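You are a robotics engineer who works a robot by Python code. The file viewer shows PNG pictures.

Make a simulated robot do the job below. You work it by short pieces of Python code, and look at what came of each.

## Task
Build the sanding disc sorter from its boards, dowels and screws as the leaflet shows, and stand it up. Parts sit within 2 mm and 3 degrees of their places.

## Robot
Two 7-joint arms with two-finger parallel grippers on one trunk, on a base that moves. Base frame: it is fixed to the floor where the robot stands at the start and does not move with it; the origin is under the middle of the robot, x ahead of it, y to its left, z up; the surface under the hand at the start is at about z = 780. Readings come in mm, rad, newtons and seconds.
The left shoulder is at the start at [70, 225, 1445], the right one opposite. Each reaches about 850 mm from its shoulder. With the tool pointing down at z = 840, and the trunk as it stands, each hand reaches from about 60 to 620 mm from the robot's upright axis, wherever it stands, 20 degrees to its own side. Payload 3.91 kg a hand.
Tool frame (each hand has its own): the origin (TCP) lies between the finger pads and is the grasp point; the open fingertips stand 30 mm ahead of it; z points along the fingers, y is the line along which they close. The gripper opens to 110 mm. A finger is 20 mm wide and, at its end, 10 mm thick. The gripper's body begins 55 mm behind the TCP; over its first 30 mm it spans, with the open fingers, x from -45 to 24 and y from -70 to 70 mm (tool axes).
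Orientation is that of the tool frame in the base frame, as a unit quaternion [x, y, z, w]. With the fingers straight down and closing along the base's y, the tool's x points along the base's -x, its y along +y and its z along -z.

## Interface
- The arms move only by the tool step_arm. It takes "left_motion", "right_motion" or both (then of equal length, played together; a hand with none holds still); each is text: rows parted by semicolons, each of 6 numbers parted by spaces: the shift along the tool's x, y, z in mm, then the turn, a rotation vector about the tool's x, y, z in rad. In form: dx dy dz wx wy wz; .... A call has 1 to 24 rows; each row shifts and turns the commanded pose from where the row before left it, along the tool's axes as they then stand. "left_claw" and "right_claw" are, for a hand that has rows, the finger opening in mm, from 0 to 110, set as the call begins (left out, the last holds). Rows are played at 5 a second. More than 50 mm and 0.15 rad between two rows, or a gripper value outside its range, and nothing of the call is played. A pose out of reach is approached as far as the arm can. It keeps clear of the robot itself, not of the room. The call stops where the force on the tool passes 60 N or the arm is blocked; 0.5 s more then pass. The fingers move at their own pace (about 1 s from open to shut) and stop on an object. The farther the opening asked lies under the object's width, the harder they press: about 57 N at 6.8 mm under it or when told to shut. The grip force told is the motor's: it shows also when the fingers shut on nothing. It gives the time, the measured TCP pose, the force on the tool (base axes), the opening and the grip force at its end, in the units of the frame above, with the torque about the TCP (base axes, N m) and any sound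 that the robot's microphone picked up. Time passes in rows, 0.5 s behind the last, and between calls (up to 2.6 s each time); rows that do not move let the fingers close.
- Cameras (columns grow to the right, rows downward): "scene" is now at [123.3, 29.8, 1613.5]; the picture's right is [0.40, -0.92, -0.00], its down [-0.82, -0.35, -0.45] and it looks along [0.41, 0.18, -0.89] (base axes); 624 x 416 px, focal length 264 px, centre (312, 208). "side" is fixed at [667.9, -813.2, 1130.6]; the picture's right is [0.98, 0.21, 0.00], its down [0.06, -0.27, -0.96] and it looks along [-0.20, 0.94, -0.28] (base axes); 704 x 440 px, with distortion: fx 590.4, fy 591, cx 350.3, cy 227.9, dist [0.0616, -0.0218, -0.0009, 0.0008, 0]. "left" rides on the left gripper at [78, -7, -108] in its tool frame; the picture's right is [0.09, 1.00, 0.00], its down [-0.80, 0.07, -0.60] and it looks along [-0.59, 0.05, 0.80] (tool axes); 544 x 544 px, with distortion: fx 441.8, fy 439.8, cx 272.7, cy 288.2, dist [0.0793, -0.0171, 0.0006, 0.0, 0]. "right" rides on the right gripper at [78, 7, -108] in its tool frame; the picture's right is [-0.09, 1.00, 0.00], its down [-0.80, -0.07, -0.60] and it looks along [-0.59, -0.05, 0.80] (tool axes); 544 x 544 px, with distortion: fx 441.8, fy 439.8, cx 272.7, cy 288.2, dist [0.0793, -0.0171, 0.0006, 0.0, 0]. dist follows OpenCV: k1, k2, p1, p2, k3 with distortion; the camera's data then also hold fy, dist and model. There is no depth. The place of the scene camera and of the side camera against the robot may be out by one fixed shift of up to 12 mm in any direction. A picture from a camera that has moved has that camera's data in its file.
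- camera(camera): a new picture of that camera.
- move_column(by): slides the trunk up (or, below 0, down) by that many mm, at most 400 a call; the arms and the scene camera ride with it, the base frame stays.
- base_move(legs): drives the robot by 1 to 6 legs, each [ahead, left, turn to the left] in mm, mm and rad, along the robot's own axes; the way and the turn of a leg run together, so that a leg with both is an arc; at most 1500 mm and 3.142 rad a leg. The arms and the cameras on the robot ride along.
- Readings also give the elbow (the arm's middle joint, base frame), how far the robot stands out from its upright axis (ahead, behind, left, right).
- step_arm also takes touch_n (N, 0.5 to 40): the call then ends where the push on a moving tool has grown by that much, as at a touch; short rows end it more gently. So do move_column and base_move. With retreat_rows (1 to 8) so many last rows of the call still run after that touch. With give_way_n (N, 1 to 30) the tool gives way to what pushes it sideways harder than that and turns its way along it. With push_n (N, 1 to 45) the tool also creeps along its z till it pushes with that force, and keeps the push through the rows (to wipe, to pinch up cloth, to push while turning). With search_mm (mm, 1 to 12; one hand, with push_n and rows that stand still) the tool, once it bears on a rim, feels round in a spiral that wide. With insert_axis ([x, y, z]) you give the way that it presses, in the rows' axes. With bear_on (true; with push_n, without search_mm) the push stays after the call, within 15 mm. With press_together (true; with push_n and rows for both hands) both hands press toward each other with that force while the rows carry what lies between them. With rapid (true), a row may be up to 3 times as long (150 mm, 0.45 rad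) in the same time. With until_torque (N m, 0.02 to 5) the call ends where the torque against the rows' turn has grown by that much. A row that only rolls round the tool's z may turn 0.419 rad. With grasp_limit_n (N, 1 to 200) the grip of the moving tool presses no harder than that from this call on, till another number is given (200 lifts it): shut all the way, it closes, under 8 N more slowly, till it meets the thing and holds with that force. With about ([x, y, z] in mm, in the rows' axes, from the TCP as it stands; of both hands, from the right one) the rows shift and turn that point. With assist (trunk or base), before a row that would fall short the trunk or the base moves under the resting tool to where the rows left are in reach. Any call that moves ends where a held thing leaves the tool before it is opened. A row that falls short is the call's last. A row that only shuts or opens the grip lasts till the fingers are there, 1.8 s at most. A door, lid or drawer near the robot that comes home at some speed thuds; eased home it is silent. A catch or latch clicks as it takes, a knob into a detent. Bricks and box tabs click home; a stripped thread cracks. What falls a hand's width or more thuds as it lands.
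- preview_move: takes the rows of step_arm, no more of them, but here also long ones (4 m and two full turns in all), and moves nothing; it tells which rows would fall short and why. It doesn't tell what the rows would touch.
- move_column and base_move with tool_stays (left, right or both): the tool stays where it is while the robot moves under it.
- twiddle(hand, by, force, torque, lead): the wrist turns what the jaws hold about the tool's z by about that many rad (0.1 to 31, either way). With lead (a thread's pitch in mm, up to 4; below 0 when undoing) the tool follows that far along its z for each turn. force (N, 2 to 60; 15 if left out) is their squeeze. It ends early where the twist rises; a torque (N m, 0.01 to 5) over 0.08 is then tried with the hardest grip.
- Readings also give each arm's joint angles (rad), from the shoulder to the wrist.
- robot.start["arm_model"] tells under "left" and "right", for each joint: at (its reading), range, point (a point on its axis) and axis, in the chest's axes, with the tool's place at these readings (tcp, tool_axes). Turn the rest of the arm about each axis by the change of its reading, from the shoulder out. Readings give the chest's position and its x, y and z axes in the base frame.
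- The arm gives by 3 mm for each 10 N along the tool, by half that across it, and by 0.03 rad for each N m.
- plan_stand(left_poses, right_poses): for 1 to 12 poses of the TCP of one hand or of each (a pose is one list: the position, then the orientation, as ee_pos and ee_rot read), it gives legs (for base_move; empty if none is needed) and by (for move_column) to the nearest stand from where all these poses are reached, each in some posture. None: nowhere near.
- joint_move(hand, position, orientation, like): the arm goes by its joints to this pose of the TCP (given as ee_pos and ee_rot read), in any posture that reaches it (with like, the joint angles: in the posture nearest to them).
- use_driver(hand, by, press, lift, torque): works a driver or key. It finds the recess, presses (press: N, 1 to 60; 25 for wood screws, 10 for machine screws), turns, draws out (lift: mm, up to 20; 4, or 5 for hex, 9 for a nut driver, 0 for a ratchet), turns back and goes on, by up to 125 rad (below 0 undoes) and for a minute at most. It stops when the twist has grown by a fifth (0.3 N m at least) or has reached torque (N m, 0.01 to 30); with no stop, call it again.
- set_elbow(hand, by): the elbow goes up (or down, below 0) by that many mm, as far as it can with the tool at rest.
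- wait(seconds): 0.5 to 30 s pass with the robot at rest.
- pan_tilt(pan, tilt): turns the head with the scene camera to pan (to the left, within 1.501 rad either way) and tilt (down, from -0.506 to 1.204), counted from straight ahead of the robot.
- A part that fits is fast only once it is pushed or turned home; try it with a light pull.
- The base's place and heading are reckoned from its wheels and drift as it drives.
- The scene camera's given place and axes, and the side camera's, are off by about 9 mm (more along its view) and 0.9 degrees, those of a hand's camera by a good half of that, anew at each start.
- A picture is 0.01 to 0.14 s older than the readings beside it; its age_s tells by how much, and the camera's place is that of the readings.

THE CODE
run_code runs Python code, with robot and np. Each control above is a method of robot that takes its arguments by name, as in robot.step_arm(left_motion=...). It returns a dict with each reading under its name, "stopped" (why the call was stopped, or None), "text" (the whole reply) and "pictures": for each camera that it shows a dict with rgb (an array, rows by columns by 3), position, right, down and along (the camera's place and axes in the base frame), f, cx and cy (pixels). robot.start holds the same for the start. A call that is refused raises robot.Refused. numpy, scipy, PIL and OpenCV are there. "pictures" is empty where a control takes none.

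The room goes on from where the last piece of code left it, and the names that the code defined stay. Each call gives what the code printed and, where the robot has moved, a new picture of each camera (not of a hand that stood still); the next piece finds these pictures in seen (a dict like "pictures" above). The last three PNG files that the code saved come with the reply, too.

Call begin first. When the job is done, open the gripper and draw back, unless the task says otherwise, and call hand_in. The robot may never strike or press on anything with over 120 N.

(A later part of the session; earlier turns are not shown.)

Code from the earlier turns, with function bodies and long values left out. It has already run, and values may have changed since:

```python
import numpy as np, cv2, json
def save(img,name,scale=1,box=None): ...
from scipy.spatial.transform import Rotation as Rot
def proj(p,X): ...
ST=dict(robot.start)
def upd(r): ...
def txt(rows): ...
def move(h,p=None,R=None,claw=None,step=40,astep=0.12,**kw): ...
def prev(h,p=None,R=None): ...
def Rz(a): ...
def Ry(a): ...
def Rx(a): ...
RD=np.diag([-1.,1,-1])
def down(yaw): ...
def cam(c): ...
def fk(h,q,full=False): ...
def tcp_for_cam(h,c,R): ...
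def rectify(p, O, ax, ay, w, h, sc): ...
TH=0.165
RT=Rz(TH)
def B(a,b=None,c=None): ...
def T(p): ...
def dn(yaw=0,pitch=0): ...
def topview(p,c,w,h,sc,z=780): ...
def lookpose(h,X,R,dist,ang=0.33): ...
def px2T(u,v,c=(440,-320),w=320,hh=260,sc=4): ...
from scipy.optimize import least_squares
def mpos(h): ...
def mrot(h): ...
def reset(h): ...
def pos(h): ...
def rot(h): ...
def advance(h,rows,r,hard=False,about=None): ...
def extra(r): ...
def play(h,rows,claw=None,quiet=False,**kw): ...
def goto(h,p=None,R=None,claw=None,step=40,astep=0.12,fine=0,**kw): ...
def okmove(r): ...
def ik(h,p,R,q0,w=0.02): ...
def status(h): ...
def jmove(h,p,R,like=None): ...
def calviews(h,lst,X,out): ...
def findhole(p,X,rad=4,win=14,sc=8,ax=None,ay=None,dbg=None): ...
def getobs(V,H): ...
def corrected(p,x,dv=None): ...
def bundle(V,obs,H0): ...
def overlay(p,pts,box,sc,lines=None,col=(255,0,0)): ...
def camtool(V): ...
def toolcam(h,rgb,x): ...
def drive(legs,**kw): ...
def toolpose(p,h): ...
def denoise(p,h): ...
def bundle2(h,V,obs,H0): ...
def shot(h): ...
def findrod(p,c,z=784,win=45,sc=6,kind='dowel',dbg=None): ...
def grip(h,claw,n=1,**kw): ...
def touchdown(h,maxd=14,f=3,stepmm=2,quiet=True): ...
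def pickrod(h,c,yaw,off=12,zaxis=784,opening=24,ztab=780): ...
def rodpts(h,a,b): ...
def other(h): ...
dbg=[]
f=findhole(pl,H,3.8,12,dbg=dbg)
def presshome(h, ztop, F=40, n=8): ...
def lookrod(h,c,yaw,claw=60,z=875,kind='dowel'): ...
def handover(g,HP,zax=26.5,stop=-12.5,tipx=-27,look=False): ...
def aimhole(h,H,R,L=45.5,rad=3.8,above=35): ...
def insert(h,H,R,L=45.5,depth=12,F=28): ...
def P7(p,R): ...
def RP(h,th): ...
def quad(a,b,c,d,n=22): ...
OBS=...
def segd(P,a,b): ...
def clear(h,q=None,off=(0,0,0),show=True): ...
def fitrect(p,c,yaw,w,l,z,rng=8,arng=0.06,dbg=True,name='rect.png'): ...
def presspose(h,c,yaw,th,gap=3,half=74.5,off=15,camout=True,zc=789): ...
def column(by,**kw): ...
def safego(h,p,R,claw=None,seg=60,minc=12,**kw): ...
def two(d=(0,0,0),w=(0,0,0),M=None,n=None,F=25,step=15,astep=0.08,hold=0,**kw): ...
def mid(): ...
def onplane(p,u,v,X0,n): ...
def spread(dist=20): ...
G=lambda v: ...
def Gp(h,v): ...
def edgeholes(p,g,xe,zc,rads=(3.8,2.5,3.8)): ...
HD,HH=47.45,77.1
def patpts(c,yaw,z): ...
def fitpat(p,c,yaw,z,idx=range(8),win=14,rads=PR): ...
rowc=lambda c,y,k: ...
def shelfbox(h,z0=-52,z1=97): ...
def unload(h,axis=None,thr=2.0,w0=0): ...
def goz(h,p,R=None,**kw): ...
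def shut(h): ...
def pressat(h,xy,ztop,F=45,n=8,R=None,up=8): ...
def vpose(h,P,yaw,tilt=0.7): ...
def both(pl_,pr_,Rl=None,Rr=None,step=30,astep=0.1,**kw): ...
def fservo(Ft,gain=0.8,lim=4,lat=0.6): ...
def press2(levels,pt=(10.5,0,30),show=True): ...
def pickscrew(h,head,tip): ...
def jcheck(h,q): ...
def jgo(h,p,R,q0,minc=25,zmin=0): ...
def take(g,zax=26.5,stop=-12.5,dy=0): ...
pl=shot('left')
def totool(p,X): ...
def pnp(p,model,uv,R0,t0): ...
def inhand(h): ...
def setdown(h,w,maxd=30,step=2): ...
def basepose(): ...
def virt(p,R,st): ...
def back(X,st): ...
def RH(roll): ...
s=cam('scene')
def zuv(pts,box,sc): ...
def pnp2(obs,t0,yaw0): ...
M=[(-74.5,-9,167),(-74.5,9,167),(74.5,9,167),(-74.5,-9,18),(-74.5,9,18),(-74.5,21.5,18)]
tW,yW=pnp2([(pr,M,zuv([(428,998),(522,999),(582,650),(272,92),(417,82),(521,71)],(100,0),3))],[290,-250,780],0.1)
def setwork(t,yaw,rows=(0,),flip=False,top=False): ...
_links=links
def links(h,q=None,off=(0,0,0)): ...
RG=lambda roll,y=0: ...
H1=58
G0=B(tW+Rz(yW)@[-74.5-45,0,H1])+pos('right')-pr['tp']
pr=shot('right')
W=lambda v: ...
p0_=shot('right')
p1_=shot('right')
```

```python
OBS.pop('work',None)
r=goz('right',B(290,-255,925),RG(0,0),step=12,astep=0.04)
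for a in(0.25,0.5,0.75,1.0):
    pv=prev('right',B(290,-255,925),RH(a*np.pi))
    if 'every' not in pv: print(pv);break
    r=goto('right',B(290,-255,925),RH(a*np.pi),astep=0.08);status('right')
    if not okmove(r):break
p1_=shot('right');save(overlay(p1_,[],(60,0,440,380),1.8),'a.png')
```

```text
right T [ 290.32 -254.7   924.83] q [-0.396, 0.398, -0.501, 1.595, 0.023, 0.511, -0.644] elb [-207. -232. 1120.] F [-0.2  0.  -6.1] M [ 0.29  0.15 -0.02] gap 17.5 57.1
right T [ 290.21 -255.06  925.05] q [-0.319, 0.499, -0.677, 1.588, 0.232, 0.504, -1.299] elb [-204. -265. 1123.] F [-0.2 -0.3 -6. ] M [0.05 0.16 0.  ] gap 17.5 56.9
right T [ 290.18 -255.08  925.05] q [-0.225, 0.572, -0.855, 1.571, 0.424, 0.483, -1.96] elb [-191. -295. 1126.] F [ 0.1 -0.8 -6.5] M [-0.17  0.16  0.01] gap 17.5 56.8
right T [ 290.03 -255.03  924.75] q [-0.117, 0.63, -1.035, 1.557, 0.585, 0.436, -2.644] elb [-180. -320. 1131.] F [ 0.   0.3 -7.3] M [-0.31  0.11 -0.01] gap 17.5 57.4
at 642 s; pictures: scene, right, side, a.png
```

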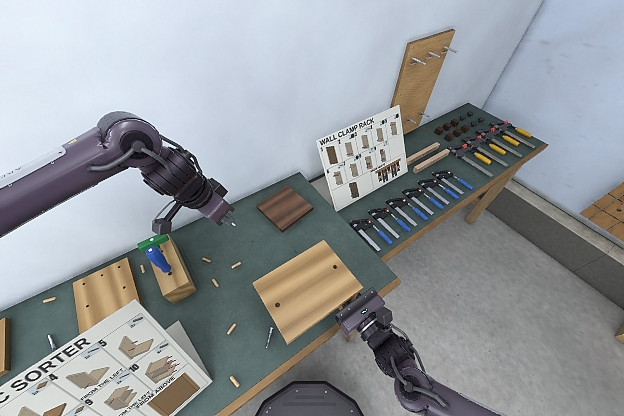

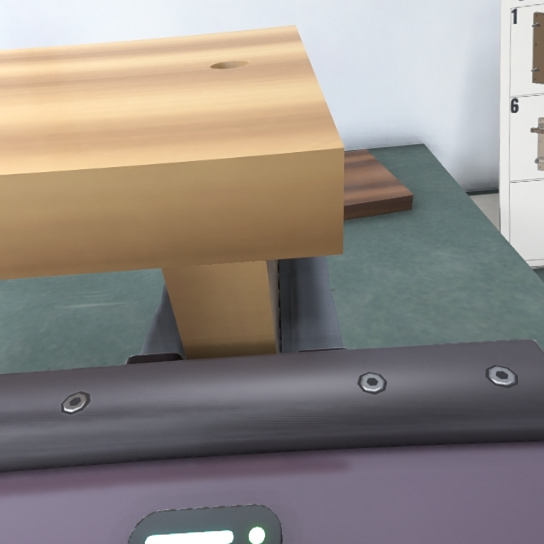

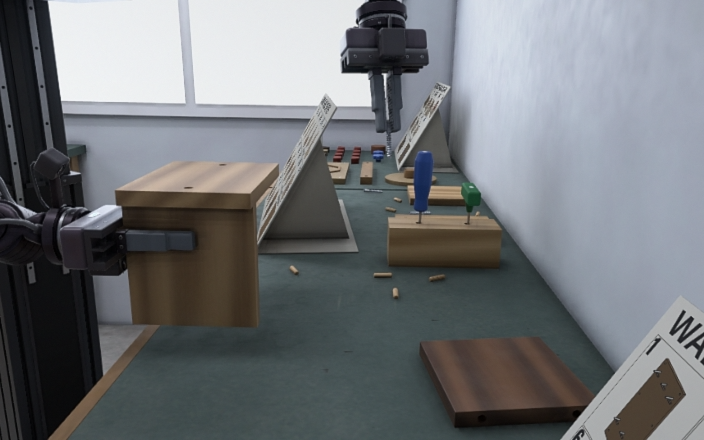

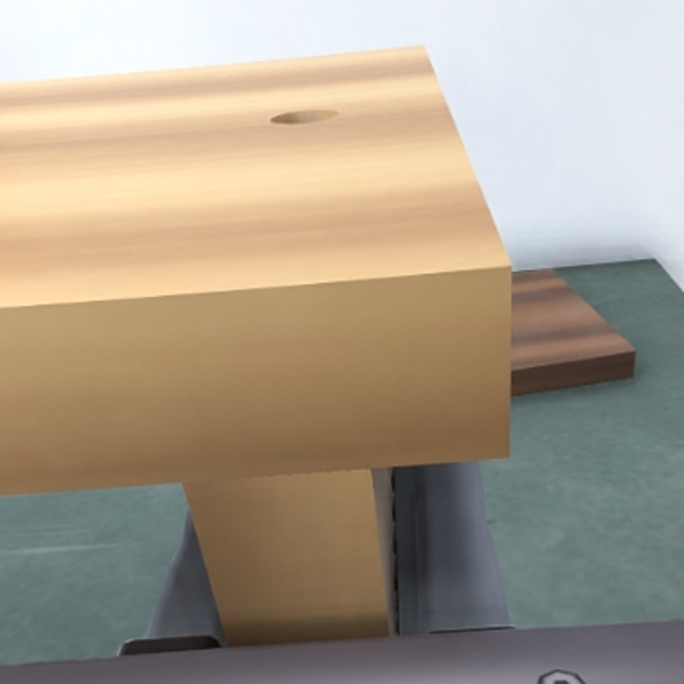

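```python
r=column(60,tool_stays='right');status('right')
print(prev('right',B(360,-275,885),RH(np.pi)))
r=goz('right',B(360,-275,915),RH(np.pi),step=12)
r=goz('right',B(360,-275,897),RH(np.pi),step=6)
setdown('right',6.5,16,1.5);status('right');print(Rot.from_matrix(mrot('right')@RH(np.pi).T).as_rotvec()@RT)
XS=Gp('right',[58,0,26]);print('hole',T(XS))
for yaw in(0.3,-0.2,0.8):
    q,e,ea=ik('left',XS+[0,0,110],dn(yaw,0),[0.2,0,-0.3,1.8,0,-1.8,2]);print(yaw,q,e)
```

```text
right T [ 289.82 -254.56  924.3 ] q [-0.099, 0.483, -1.005, 1.281, 0.567, 0.593, -2.62] elb [-151. -288. 1170.] F [-0.1 -0.8 -6.8] M [-0.31  0.19  0.02] gap 17.5 57.3
every row is in reach
set down [ 359.75 -275.43  888.8 ] Fz 1.62
right T [ 359.75 -275.43  888.8 ] q [0.093, 0.248, -0.967, 0.878, 0.501, 0.71, -2.574] elb [ -69. -265. 1153.] F [-4.5 -1.5  5.1] M [-0.41 -0.42 -0.1 ] gap 17.5 57.1
[-0.   -0.01 -0.  ]
hole [ 385.09 -275.47  947.09]
0.3 [ 0.36 -0.25 -0.44  1.39 -0.25 -1.82  1.63] 0.01075823833521345
-0.2 [ 0.36 -0.28 -0.37  1.37 -0.45 -1.83  1.28] 0.010855159408539004
0.8 [ 0.37 -0.23 -0.5   1.39 -0.05 -1.82  1.99] 0.011063402635329511
at 652 s; pictures: scene, right, left, side
```

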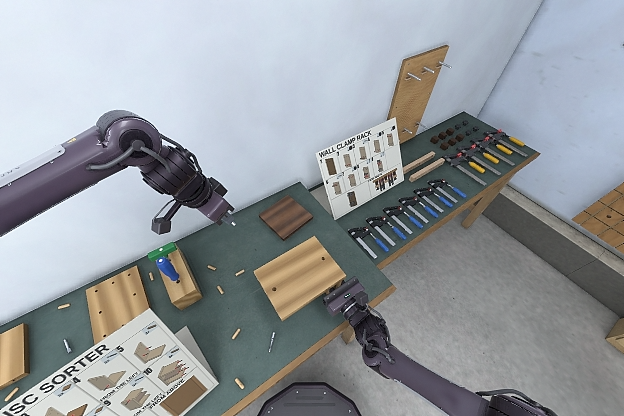

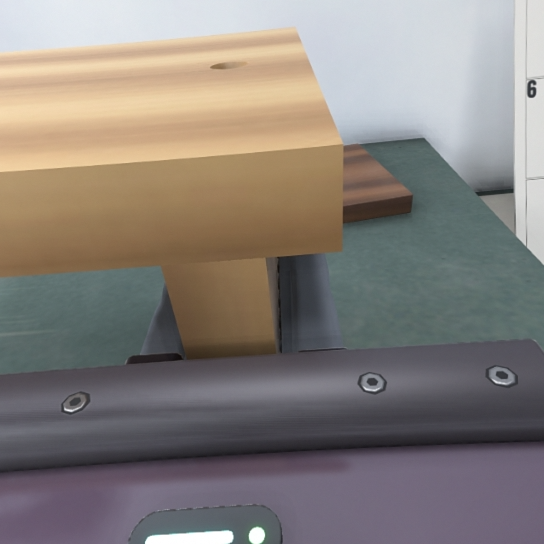

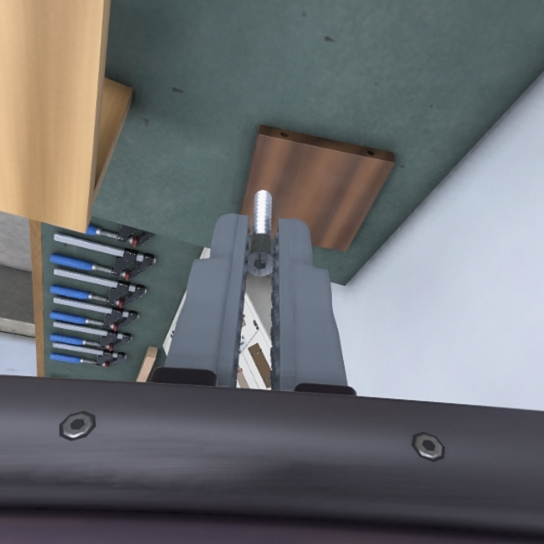

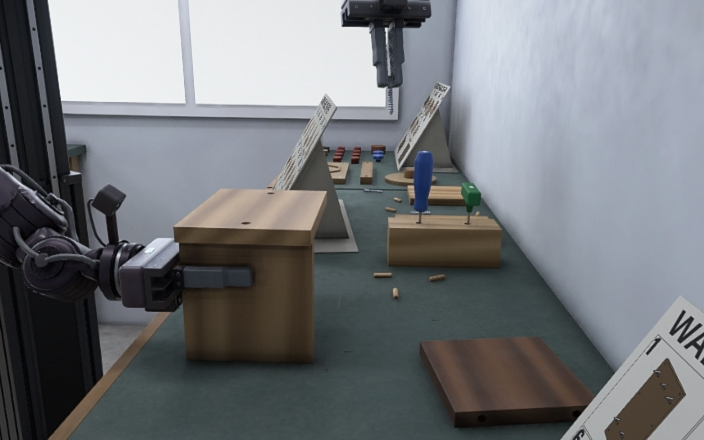

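```python
setwork(np.r_[T(XS)[:2],780],0,flip=True)
Rs=dn(0.5,0)
r=jgo('left',B(440,-210,1090),Rs,[0.35,-0.2,-0.4,1.4,-0.1,-1.85,1.8],minc=40,zmin=1030);status('left')
LS=67.3;XS[2]=947
r=goz('left',XS+[0,0,LS+35],Rs);status('left')
pl=shot('left');dbg=[];f=findhole(pl,XS,5,13,dbg=dbg);print(f and (T(f[0]),f[1:]))
save(np.hstack([overlay(pl,[XS,Gp('left',[0,0,LS])],(200,110,330,280),4),cv2.resize(dbg[0],(680,680))]),'a.png')
```

```text
jgo left [ 0.32 -0.18 -0.3   1.59 -0.19 -1.95  1.61] err 0.0 (110, 'finger', 'work') [ 440. -299. 1060.] [ 553.  -95. 1165.]
Traceback (most recent call last):
  File "code81", line 4, in <module>
    r=jgo('left',B(440,-210,1090),Rs,[0.35,-0.2,-0.4,1.4,-0.1,-1.85,1.8],minc=40,zmin=1030);status('left')
  File "code65", line 10, in jgo
    return jmove(h,p,R,q)
  File "code18", line 53, in jmove
    r=upd(robot.joint_move(**a));reset(h)
          ~~~~~~~~~~~~~~~~^^^^^
Refused: it found no way there; nothing moved
at 654 s; pictures: scene, side
```

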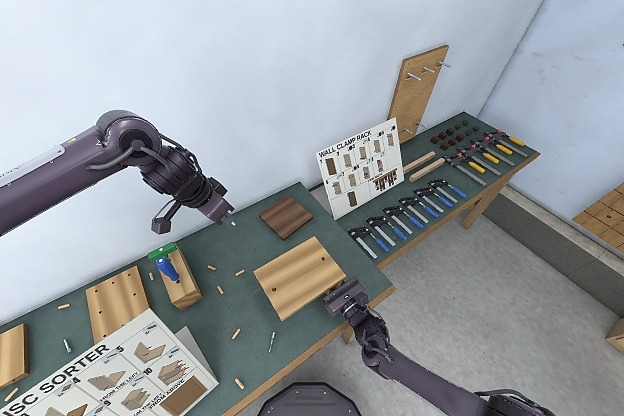

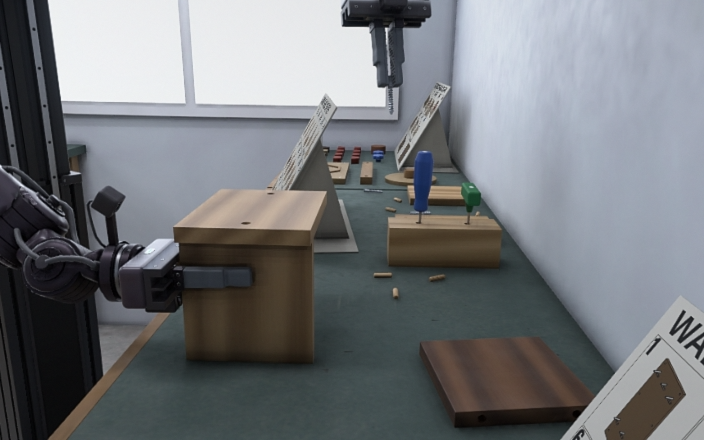

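```python
def jtry(h,cands,q0,**kw):
    for p,R in cands:
        try: return jgo(h,p,R,q0,**kw)
        except robot.Refused as e: print('refused',e)
    raise RuntimeError('no way')
r=jtry('left',[(B(500,-240,1075),dn(0.5,0.15)),(B(540,-200,1090),dn(0.2,0.35)),(B(560,-150,1120),dn(0.0,0.5))],[0.45,-0.1,-0.4,1.2,-0.3,-1.5,1.8],minc=40,zmin=1020);status('left')
LS=67.3;XS[2]=947
print(prev('left',XS+[0,0,LS+35],Rs))
r=goz('left',XS+[0,0,LS+35],Rs);status('left')
pl=shot('left');dbg=[];f=findhole(pl,XS,5,13,dbg=dbg);print(f and (T(f[0]),f[1:]))
save(np.hstack([overlay(pl,[XS,Gp('left',[0,0,LS])],(200,110,330,280),4),cv2.resize(dbg[0],(680,680))]),'a.png')
```

```text
jgo left [ 0.53 -0.12 -0.35  1.29 -0.31 -1.82  1.76] err 0.0 (102, 'finger', 'work') [ 504. -290. 1045.] [ 608.  -95. 1157.]
refused it found no way there; nothing moved
jgo left [ 0.5   0.05 -0.41  1.44 -0.47 -1.77  1.62] err 0.0 (137, 'upper', 'leaf') [ 541. -261. 1062.] [ 605.  -95. 1144.]
refused it found no way there; nothing moved
jgo left [ 0.39  0.2  -0.36  1.69 -0.6  -1.72  1.5 ] err 0.0 (128, 'upper', 'leaf') [ 541. -237. 1094.] [ 594.  -95. 1149.]
refused it found no way there; nothing moved
Traceback (most recent call last):
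  File "code82", line 7, in <module>
    r=jtry('left',[(B(500,-240,1075),dn(0.5,0.15)),(B(540,-200,1090),dn(0.2,0.35)),(B(560,-150,1120),dn(0.0,0.5))],[0.45,-0.1,-0.4,1.2,-0.3,-1.5,1.8],minc=40,zmin=1020);status('left')
  File "code82", line 6, in jtry
    raise RuntimeError('no way')
RuntimeError: no way
at 654 s; pictures: scene, side
```

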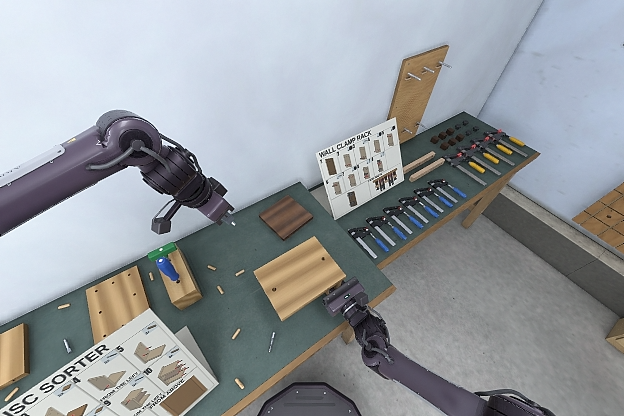

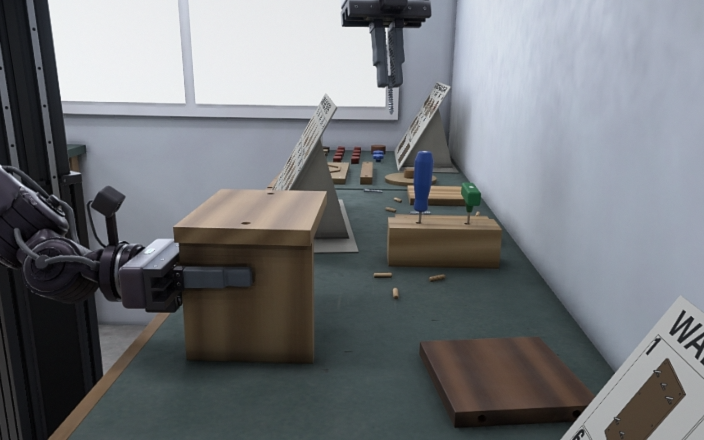

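```python
status('left')
r=goz('left',B(560,-170,1130),dn(-0.7,0.7));status('left')
r=upd(robot.set_elbow(hand='left',by=-200));reset('left');status('left');clear('left')
R1=Rz(TH-0.7)@Ry(-0.6)@Rz(1.2)@RD
print(prev('left',B(540,-220,1110),R1))
r=goz('left',B(540,-220,1110),R1);status('left')
print(prev('left',XS+[0,0,LS+35],Rs) if 'LS' in dir() else prev('left',XS+[0,0,102],Rs))
```

```text
left T [ 540.57  -90.52 1117.8 ] q [1.1, 0.929, -1.176, 1.765, -1.321, -0.295, 1.595] elb [ 458.  265. 1358.] F [ 0.1  0.7 -0.9] M [ 0.02  0.04 -0.01] gap 8.5 56.4
left T [ 559.9  -170.15 1130.43] q [0.972, 0.824, -1.173, 1.847, -0.922, -0.838, 1.995] elb [ 454.  243. 1329.] F [-0.1  0.  -0.5] M [-0.03  0.02  0.02] gap 8.5 57.3
left T [ 560.4  -170.56 1131.2 ] q [0.148, 0.169, -0.201, 1.895, -0.353, -1.285, 0.522] elb [ 263.  179. 1152.] F [ 0.3  0.2 -0.9] M [0.01 0.01 0.  ] gap 8.5 57.0
left clear [(147, 'fore', 'leaf'), (167, 'upper', 'leaf'), (186, 'finger', 'work')]
every row is in reach
left T [ 539.69 -219.61 1110.17] q [0.232, 0.019, -0.389, 1.738, 0.323, -1.363, 1.169] elb [ 251.  124. 1153.] F [-0.1  0.7  0.5] M [0.01 0.02 0.04] gap 8.5 56.7
left hand would fall short: row 5 (row 5: the arm would meet the robot's body; short by 22.0 mm and 0.07 rad; another posture of the arm reaches the last pose; with assist the robot looks for a place from which the rows are in reach)
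at 662 s; pictures: scene, right, left, side
```

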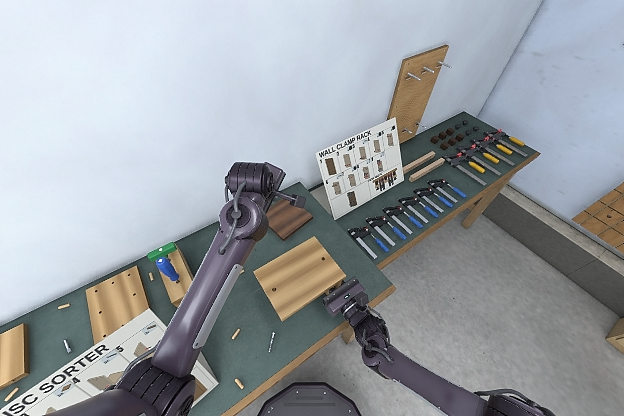

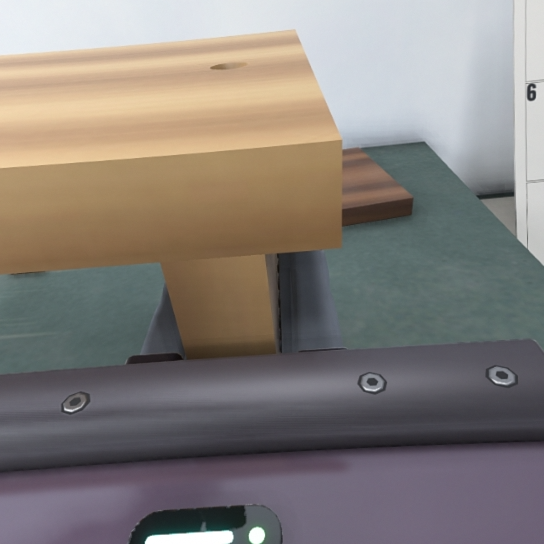

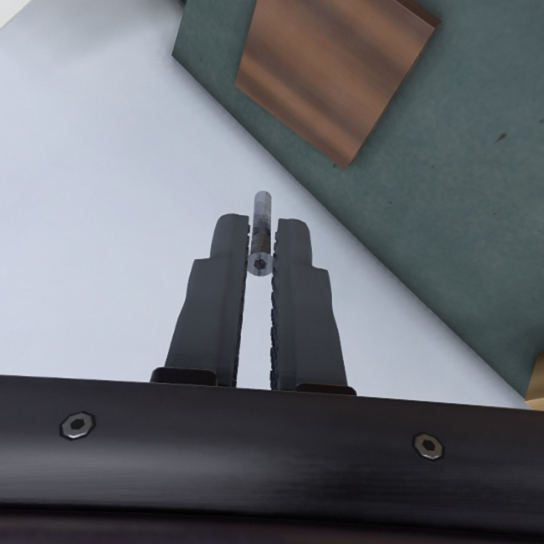

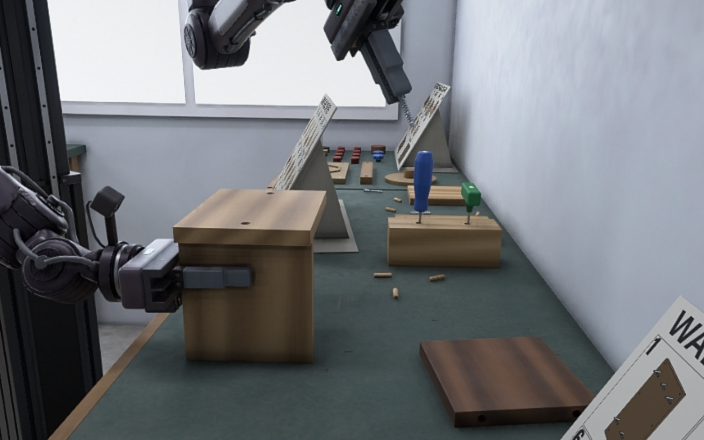

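```python
XS[2]=947;LS=67.3
def probe(h,p,R):
    t=prev(h,p,R);q,e,ea=ik(h,p,R,ST[h+'_joint angles']);return ('ok ' if 'every' in t else t[t.find('('):t.find(')')][:75]),q
for yaw in(0.5,0.9,1.3): print('yaw',yaw,*probe('left',XS+[0,0,102],dn(yaw,0)))
for d in((40,0),(80,0),(0,40),(0,80),(60,-40)): print(d,*probe('left',XS+B(d[0],d[1],102),dn(0.9,0)))
```

```text
yaw 0.5 (row 5: the arm would meet the robot's body; short by 22.0 mm and 0.07 rad; [ 0.39 -0.18 -0.62  1.38  0.36 -1.81  1.39]
yaw 0.9 ok  [ 0.41 -0.18 -0.67  1.36  0.52 -1.82  1.67]
yaw 1.3 ok  [ 0.43 -0.17 -0.71  1.33  0.68 -1.83  1.95]
(40, 0) (row 6: the arm would meet the robot's body; short by 10.0 mm and 0.052 rad [ 0.47 -0.19 -0.57  1.27  0.5  -1.79  1.6 ]
(80, 0) (row 6: the arm would meet the robot's body; short by 5.0 mm and 0.035 rad; [ 0.54 -0.2  -0.48  1.16  0.47 -1.75  1.54]
(0, 40) ok  [ 0.32 -0.08 -0.67  1.53  0.5  -1.86  1.67]
(0, 80) ok  [ 0.23  0.01 -0.65  1.68  0.49 -1.89  1.66]
(60, -40) (row 6: the arm would meet the robot's body; short by 12.0 mm and 0.052 rad [ 0.61 -0.3  -0.49  1.01  0.47 -1.69  1.59]
at 662 s; pictures: scene, side
```

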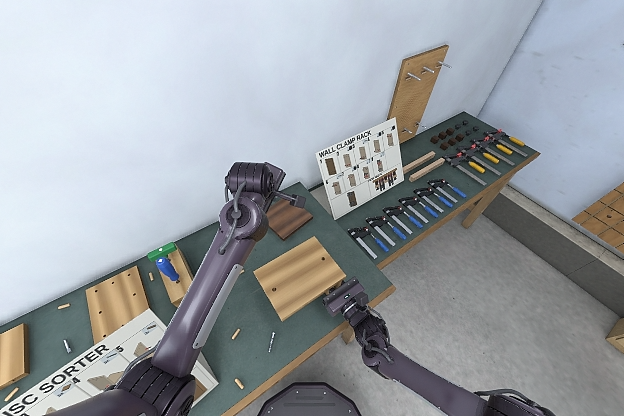

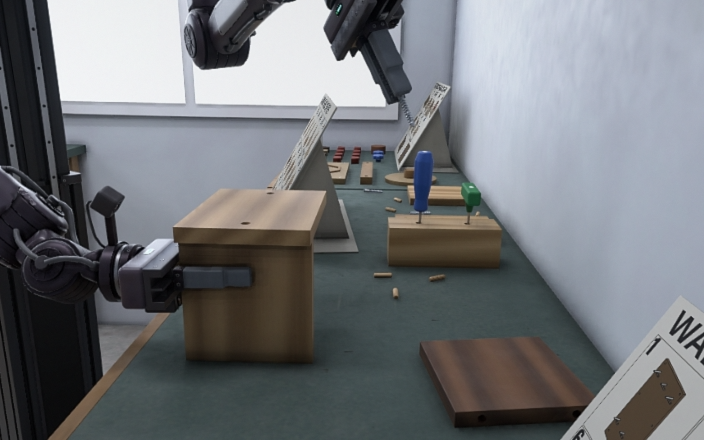

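```python
Rs=dn(1.15,0)
r=goz('left',XS+[0,0,LS+35],Rs);status('left')
pl=shot('left');dbg=[];f=findhole(pl,XS,5,13,dbg=dbg);print(f and (T(f[0]),f[1:]))
save(np.hstack([overlay(pl,[XS,Gp('left',[0,0,LS])],(200,110,330,280),4),cv2.resize(dbg[0],(680,680))]),'a.png')
```

```text
left T [ 385.22 -274.99 1048.9 ] q [0.489, -0.159, -0.81, 1.292, 0.981, -1.864, 1.581] elb [ 275.   42. 1187.] F [-0.9 -1.1  0.1] M [-0.02  0.   -0.03] gap 8.5 57.3
(array([ 382.15, -274.49,  947.  ]), (np.float64(4.962408823518212), np.float64(0.2813857021110022)))
at 666 s; pictures: scene, left, side, a.png
```

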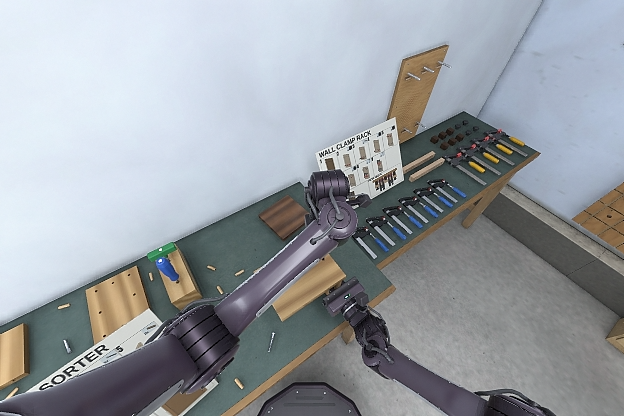

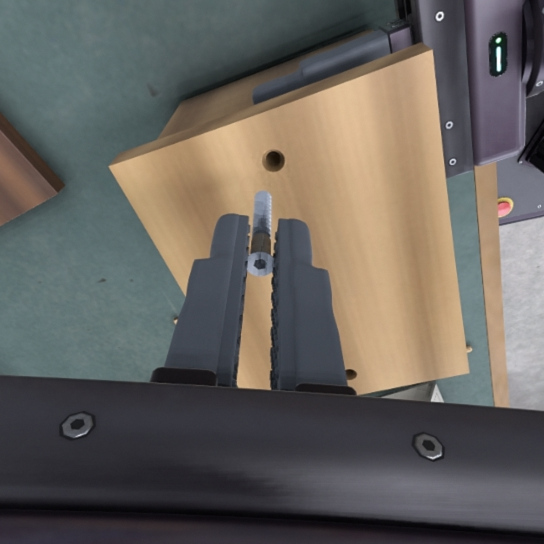

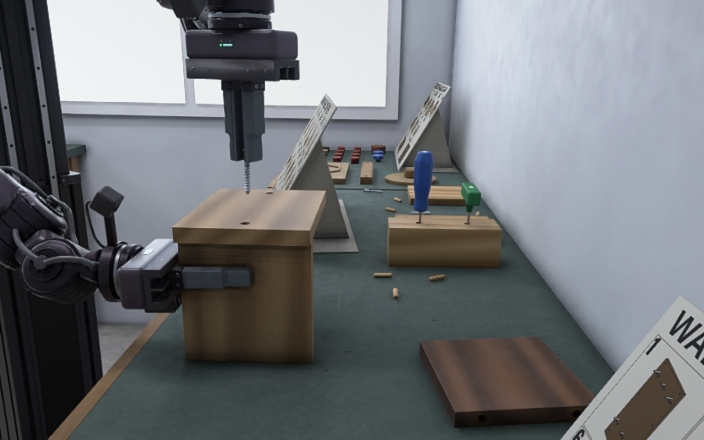

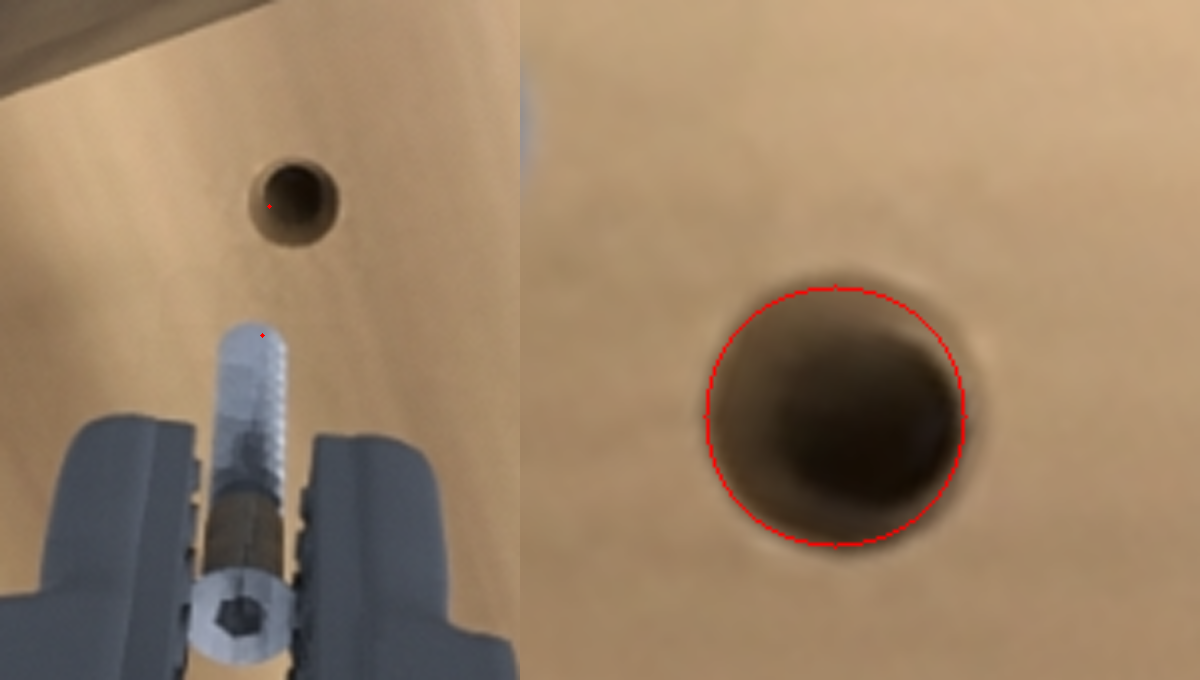

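```python
d=f[0]+B(0.25,-0.3,0)-pl['tp']+rot('left')[:,1]*0.3;d[2]=0
t=pos('left')+d;t[2]=947+LS+3
r=goto('left',t,Rs,step=10)
r=touchdown('left',30,3,1.5,quiet=False);print('depth',947+LS-mpos('left')[2],T(r['left_contact_force']))
r=play('left',[[0]*6]*5,push_n=8);print('depth',947+LS-mpos('left')[2],T(r['left_contact_force']));status('right')
```

```text
>> left ["left hand out of reach, approached as far as the arm can: row 1 (row 1: the arm would meet the robot's body; short by 8.0 mm and 0.0 rad)"]
depth -27.799999999999955 [-0.21 -0.07 -0.4 ]
  >> left ["left hand out of reach, approached as far as the arm can: row 1 (row 1: the arm would meet the robot's body; short by 0.0 mm and 0.0 rad)"]
depth -26.200000000000045 [-0.51 -0.02  0.2 ]
right T [ 359.75 -275.43  888.8 ] q [0.094, 0.243, -0.965, 0.867, 0.501, 0.726, -2.571] elb [ -70. -265. 1150.] F [ 0.2 -0.  -0.5] M [-0.26 -0.51  0.  ] gap 17.5 56.7
at 672 s; pictures: scene, left, side
```

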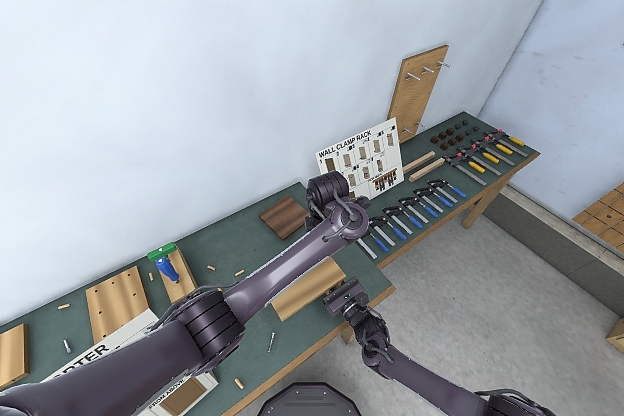

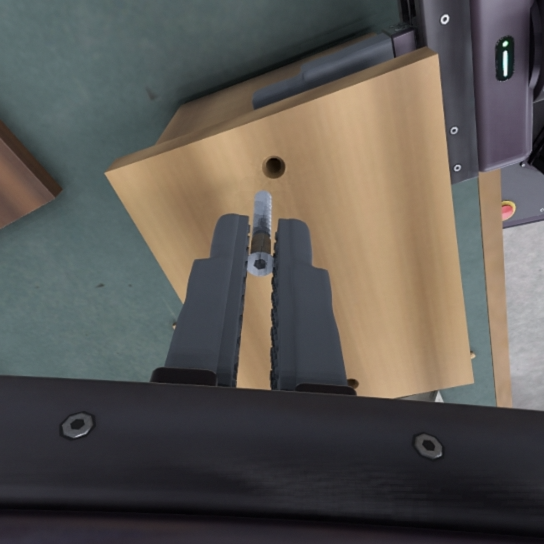

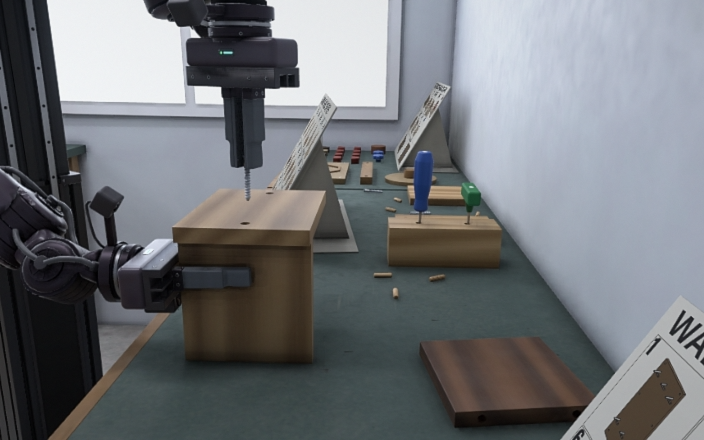

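```python
reset('left');status('left');p=pos('left')
for nm,dp,dy in[('down',(0,0,-20),0),('up',(0,0,20),0),('+e1',(20,0,0),0),('-e1',(-20,0,0),0),('+e2',(0,20,0),0),('-e2',(0,-20,0),0),('yaw+',(0,0,0),0.12),('yaw-',(0,0,0),-0.12),('yaw+ down',(0,0,-30),0.4)]:
    print(nm,*probe('left',p+B(dp),dn(1.15+dy,0)))
```

```text
left T [ 386.18 -274.97 1040.5 ] q [0.572, -0.188, -0.897, 1.145, 1.351, -1.904, 1.276] elb [ 281.   22. 1204.] F [-0.5 -0.   0.2] M [0. 0. 0.] gap 8.5 57.5
down (row 1: the arm would meet the robot's body; short by 20.0 mm and 0.0 rad;  [ 0.52 -0.26 -0.78  1.08  1.31 -1.77  1.24]
up ok  [ 0.62 -0.15 -0.95  1.18  1.33 -2.    1.33]
+e1 (row 1: the arm would meet the robot's body; short by 14.0 mm and 0.0 rad;  [ 0.59 -0.22 -0.8   1.08  1.31 -1.85  1.23]
-e1 ok  [ 0.57 -0.18 -0.95  1.17  1.36 -1.93  1.32]
+e2 ok  [ 0.56 -0.11 -0.94  1.23  1.36 -1.97  1.3 ]
-e2 (row 1: the arm would meet the robot's body; short by 20.0 mm and 0.0 rad;  [ 0.59 -0.3  -0.79  1.02  1.29 -1.81  1.27]
yaw+ ok  [ 0.59 -0.2  -0.89  1.1   1.39 -1.91  1.35]
yaw- ok  [ 0.56 -0.2  -0.86  1.14  1.29 -1.89  1.19]
yaw+ down (row 1: the arm would meet the robot's body; short by 6.0 mm and 0.087 rad; [ 0.52 -0.32 -0.71  1.    1.41 -1.69  1.5 ]
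at 672 s; pictures: scene, side
```

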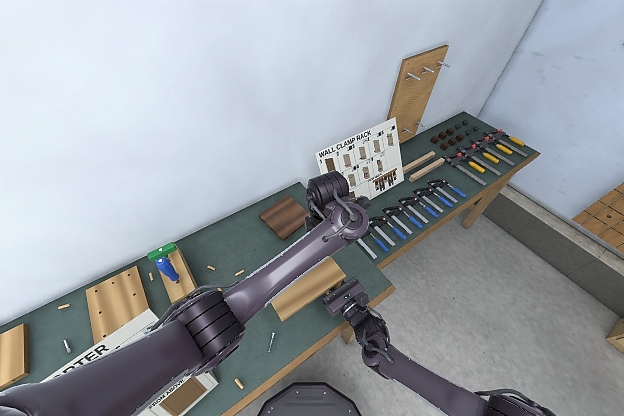

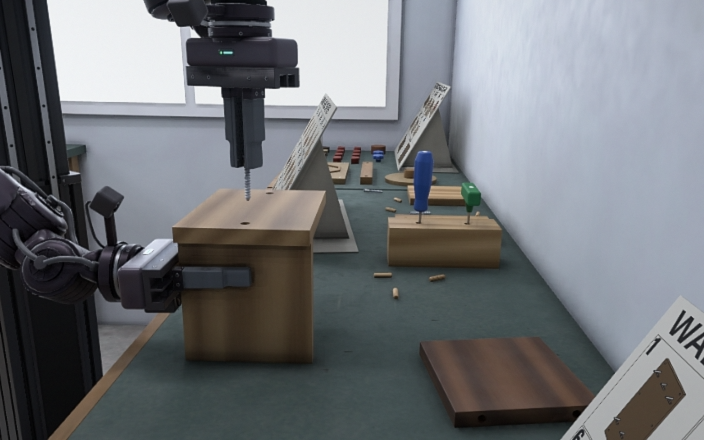

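```python
r=goz('left',pos('left')+B(0,110,30),Rz(TH-1.0)@Ry(-0.25)@Rz(2.15)@RD);status('left')
reset('right');r=goz('right',B(325,-262,915),RH(np.pi),step=8) if False else goz('right',pos('right')+[0,0,26],RH(np.pi),step=6)
r=goz('right',B(325,-262,915),RH(np.pi),step=12)
def drive_to(e1,e2,hd1,**kw):
    c,hd=basepose();dv=Rz(-hd)[:2,:2]@(np.array([e1,e2])-c);legs=[]
    if np.linalg.norm(dv)>3: legs.append([float(dv[0]),float(dv[1]),0])
    if abs(hd1-hd)>0.01: legs.append([0,0,float(hd1-hd)])
    return drive(legs,**kw)
r=drive_to(-28,40,-0.82,tool_stays='both');status('left');status('right')
```

```text
left T [ 386.11 -164.92 1070.23] q [0.248, 0.232, -0.887, 1.908, 1.203, -1.803, 1.475] elb [ 281.  172. 1159.] F [-0.1  0.3  0.2] M [0.   0.02 0.  ] gap 8.5 56.8
base [-26.79  38.22] hd -0.815 []
left T [ 386.26 -166.1  1069.7 ] q [0.127, 0.358, -0.661, 2.002, 1.265, -1.813, 1.436] elb [ 291.  172. 1159.] F [ 0.1 -0.2  0.5] M [0.01 0.01 0.  ] gap 8.5 57.0
right T [ 326.04 -262.32  914.4 ] q [0.202, 0.232, -1.15, 0.962, 0.387, 0.602, -2.621] elb [-134. -248. 1154.] F [-0.4 -0.2 -6.5] M [-0.3   0.16  0.  ] gap 17.5 56.8
at 681 s; pictures: scene, right, left, side
```

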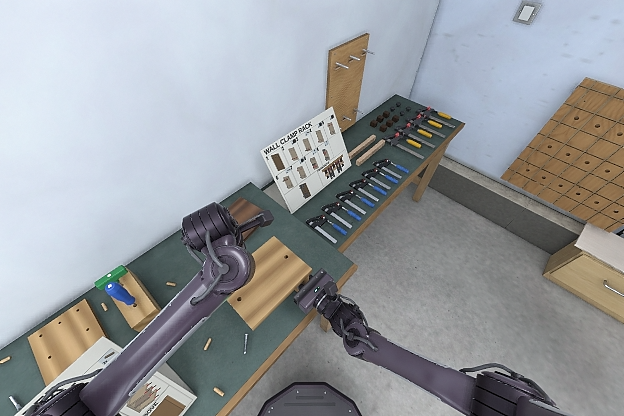

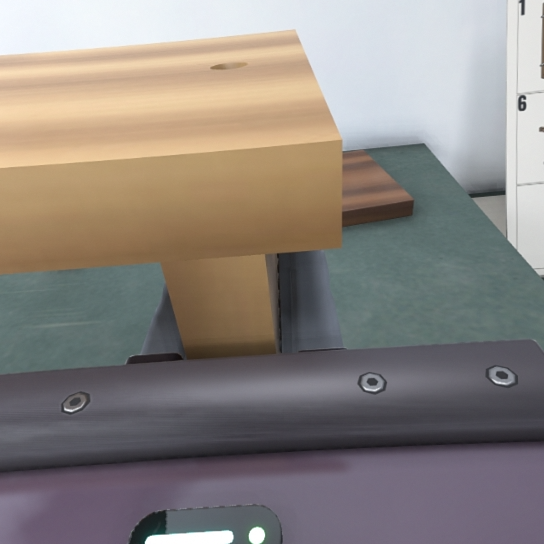

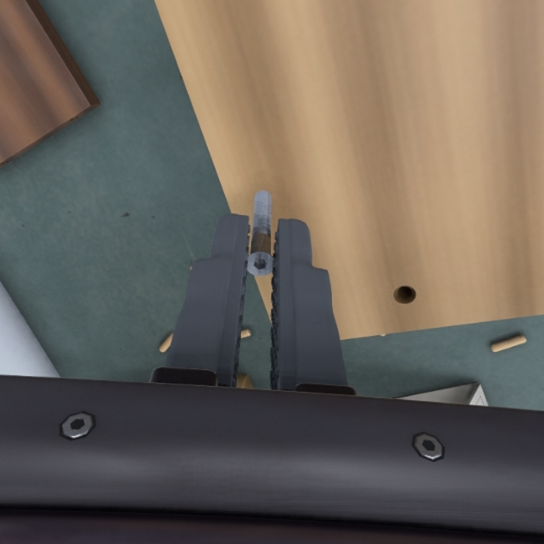

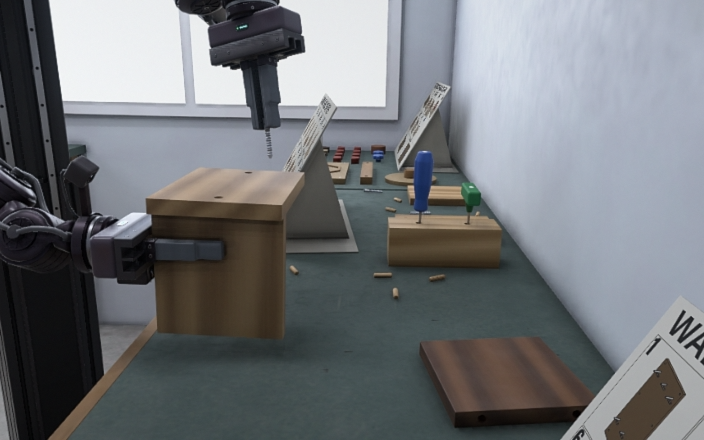

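```python
r=goz('right',B(328,-262,897),RH(np.pi),step=6)
setdown('right',6.5,16,1.5);status('right')
XS=Gp('right',[58,0,23.5]);XS[2]=947;setwork(np.r_[T(XS)[:2],780],0,flip=True)
Rs=dn(0.85,0)
r=goz('left',XS+B(10,30,LS+45),Rz(TH-1.1)@Ry(-0.2)@Rz(1.95)@RD)
r=upd(robot.set_elbow(hand='left',by=-60));reset('left');status('left')
r=goz('left',XS+[0,0,LS+33],Rs);status('left')
print(probe('left',XS+[0,0,LS-22],Rs),probe('left',XS+[0,0,160],Rs))
pl=shot('left');dbg=[];f=findhole(pl,XS,5.2,13,dbg=dbg);print(f and (T(f[0]),f[1:]))
save(np.hstack([overlay(pl,[XS],(200,110,330,280),4),cv2.resize(dbg[0],(680,680))]),'a.png')
```

```text
set down [ 326.5 -262.6  889.3] Fz -0.24
right T [ 326.5 -262.6  889.3] q [0.23, 0.115, -1.119, 0.717, 0.386, 0.759, -2.606] elb [ -99. -232. 1151.] F [-1.4 -0.4  0.3] M [-0.24 -0.31  0.02] gap 17.5 56.8
left T [ 359.05 -232.13 1060.1 ] q [0.155, 0.134, -0.602, 1.841, 0.81, -1.754, 1.484] elb [ 253.  117. 1149.] F [-0.  -0.3  0.1] M [ 0.01 -0.01  0.  ] gap 8.5 56.4
left T [ 349.24 -262.76 1046.7 ] q [0.328, 0.045, -0.646, 1.581, 0.756, -1.906, 1.55] elb [ 264.   61. 1165.] F [0.  0.1 0. ] M [ 0.03  0.02 -0.01] gap 8.5 57.2
('ok ', array([ 0.26, -0.04, -0.56,  1.44,  0.73, -1.73,  1.49])) ('(row 2: joint 6 at its end (1 is at the shoulder', array([ 0.28, -0.08, -0.39,  1.72,  0.08, -2.01,  1.99]))
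(array([ 350.64, -261.58,  947.  ]), (np.float64(4.88704057212729), np.float64(0.3214708422570257)))
at 693 s; pictures: scene, right, left, side, a.png
```

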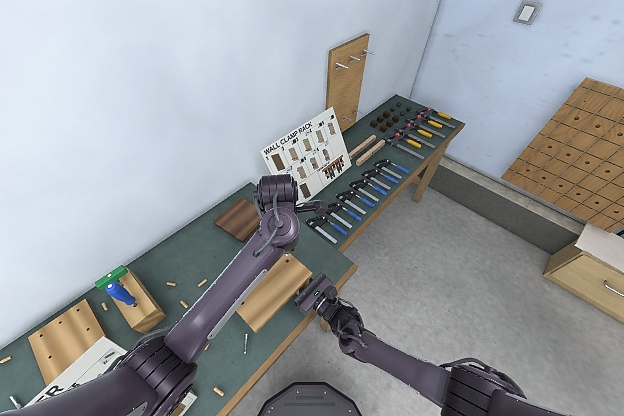

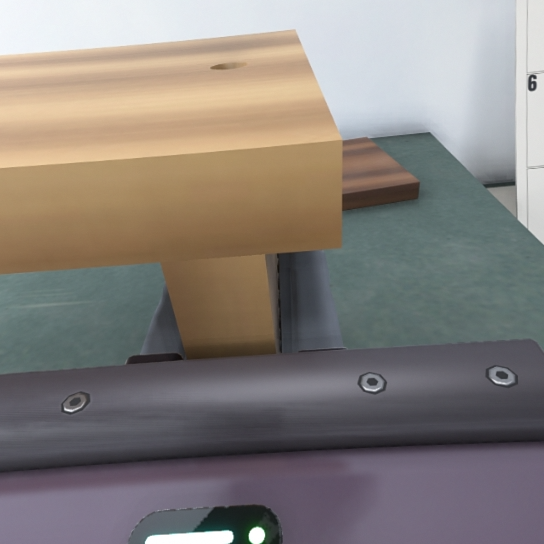

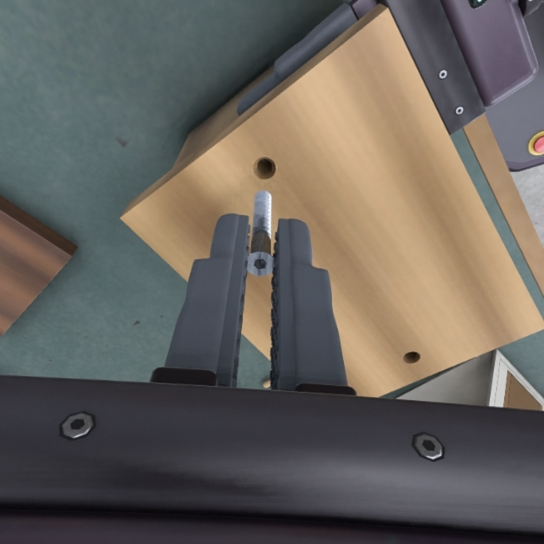

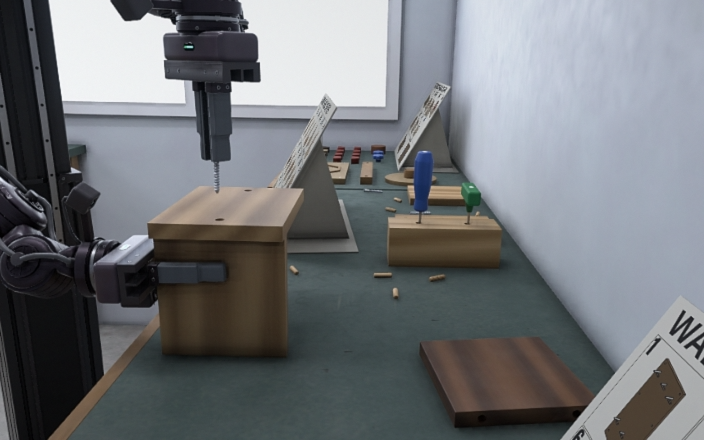

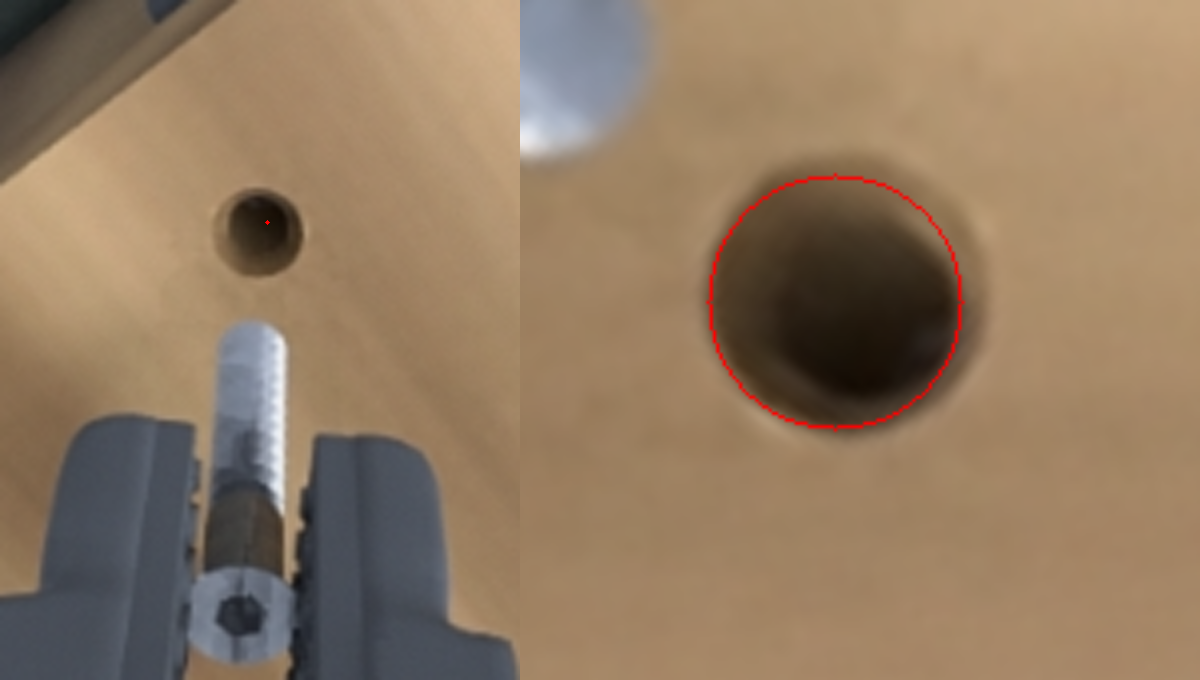

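```python
d=f[0]+B(0.35,-0.4,0)-pl['tp']+rot('left')[:,1]*0.3;d[2]=0
t=pos('left')+d;t[2]=947+LS+3
r=goto('left',t,Rs,step=10);assert okmove(r)
r=touchdown('left',30,3,1.5,quiet=False);print('depth',947+LS-mpos('left')[2],T(r['left_contact_force']))
r=play('left',[[0]*6]*5,push_n=8);print('depth',947+LS-mpos('left')[2],T(r['left_contact_force']));status('left')
```

```text
>> left ["stopped in row 8 (left hand): the force on the tool changed by as much as was asked; the commanded pose now lies on the row's line, as far along as the tool got"]
depth 6.099999999999909 [-1.4   0.13 -0.2 ]
depth 15.599999999999909 [-0.71  0.62  1.5 ]
left T [ 350.97 -261.8   998.7 ] q [0.265, -0.021, -0.578, 1.475, 0.754, -1.756, 1.485] elb [ 238.   67. 1158.] F [-0.7  0.6  1.5] M [ 0.04  0.05 -0.03] gap 8.5 57.1
at 697 s; pictures: scene, right, left, side
```

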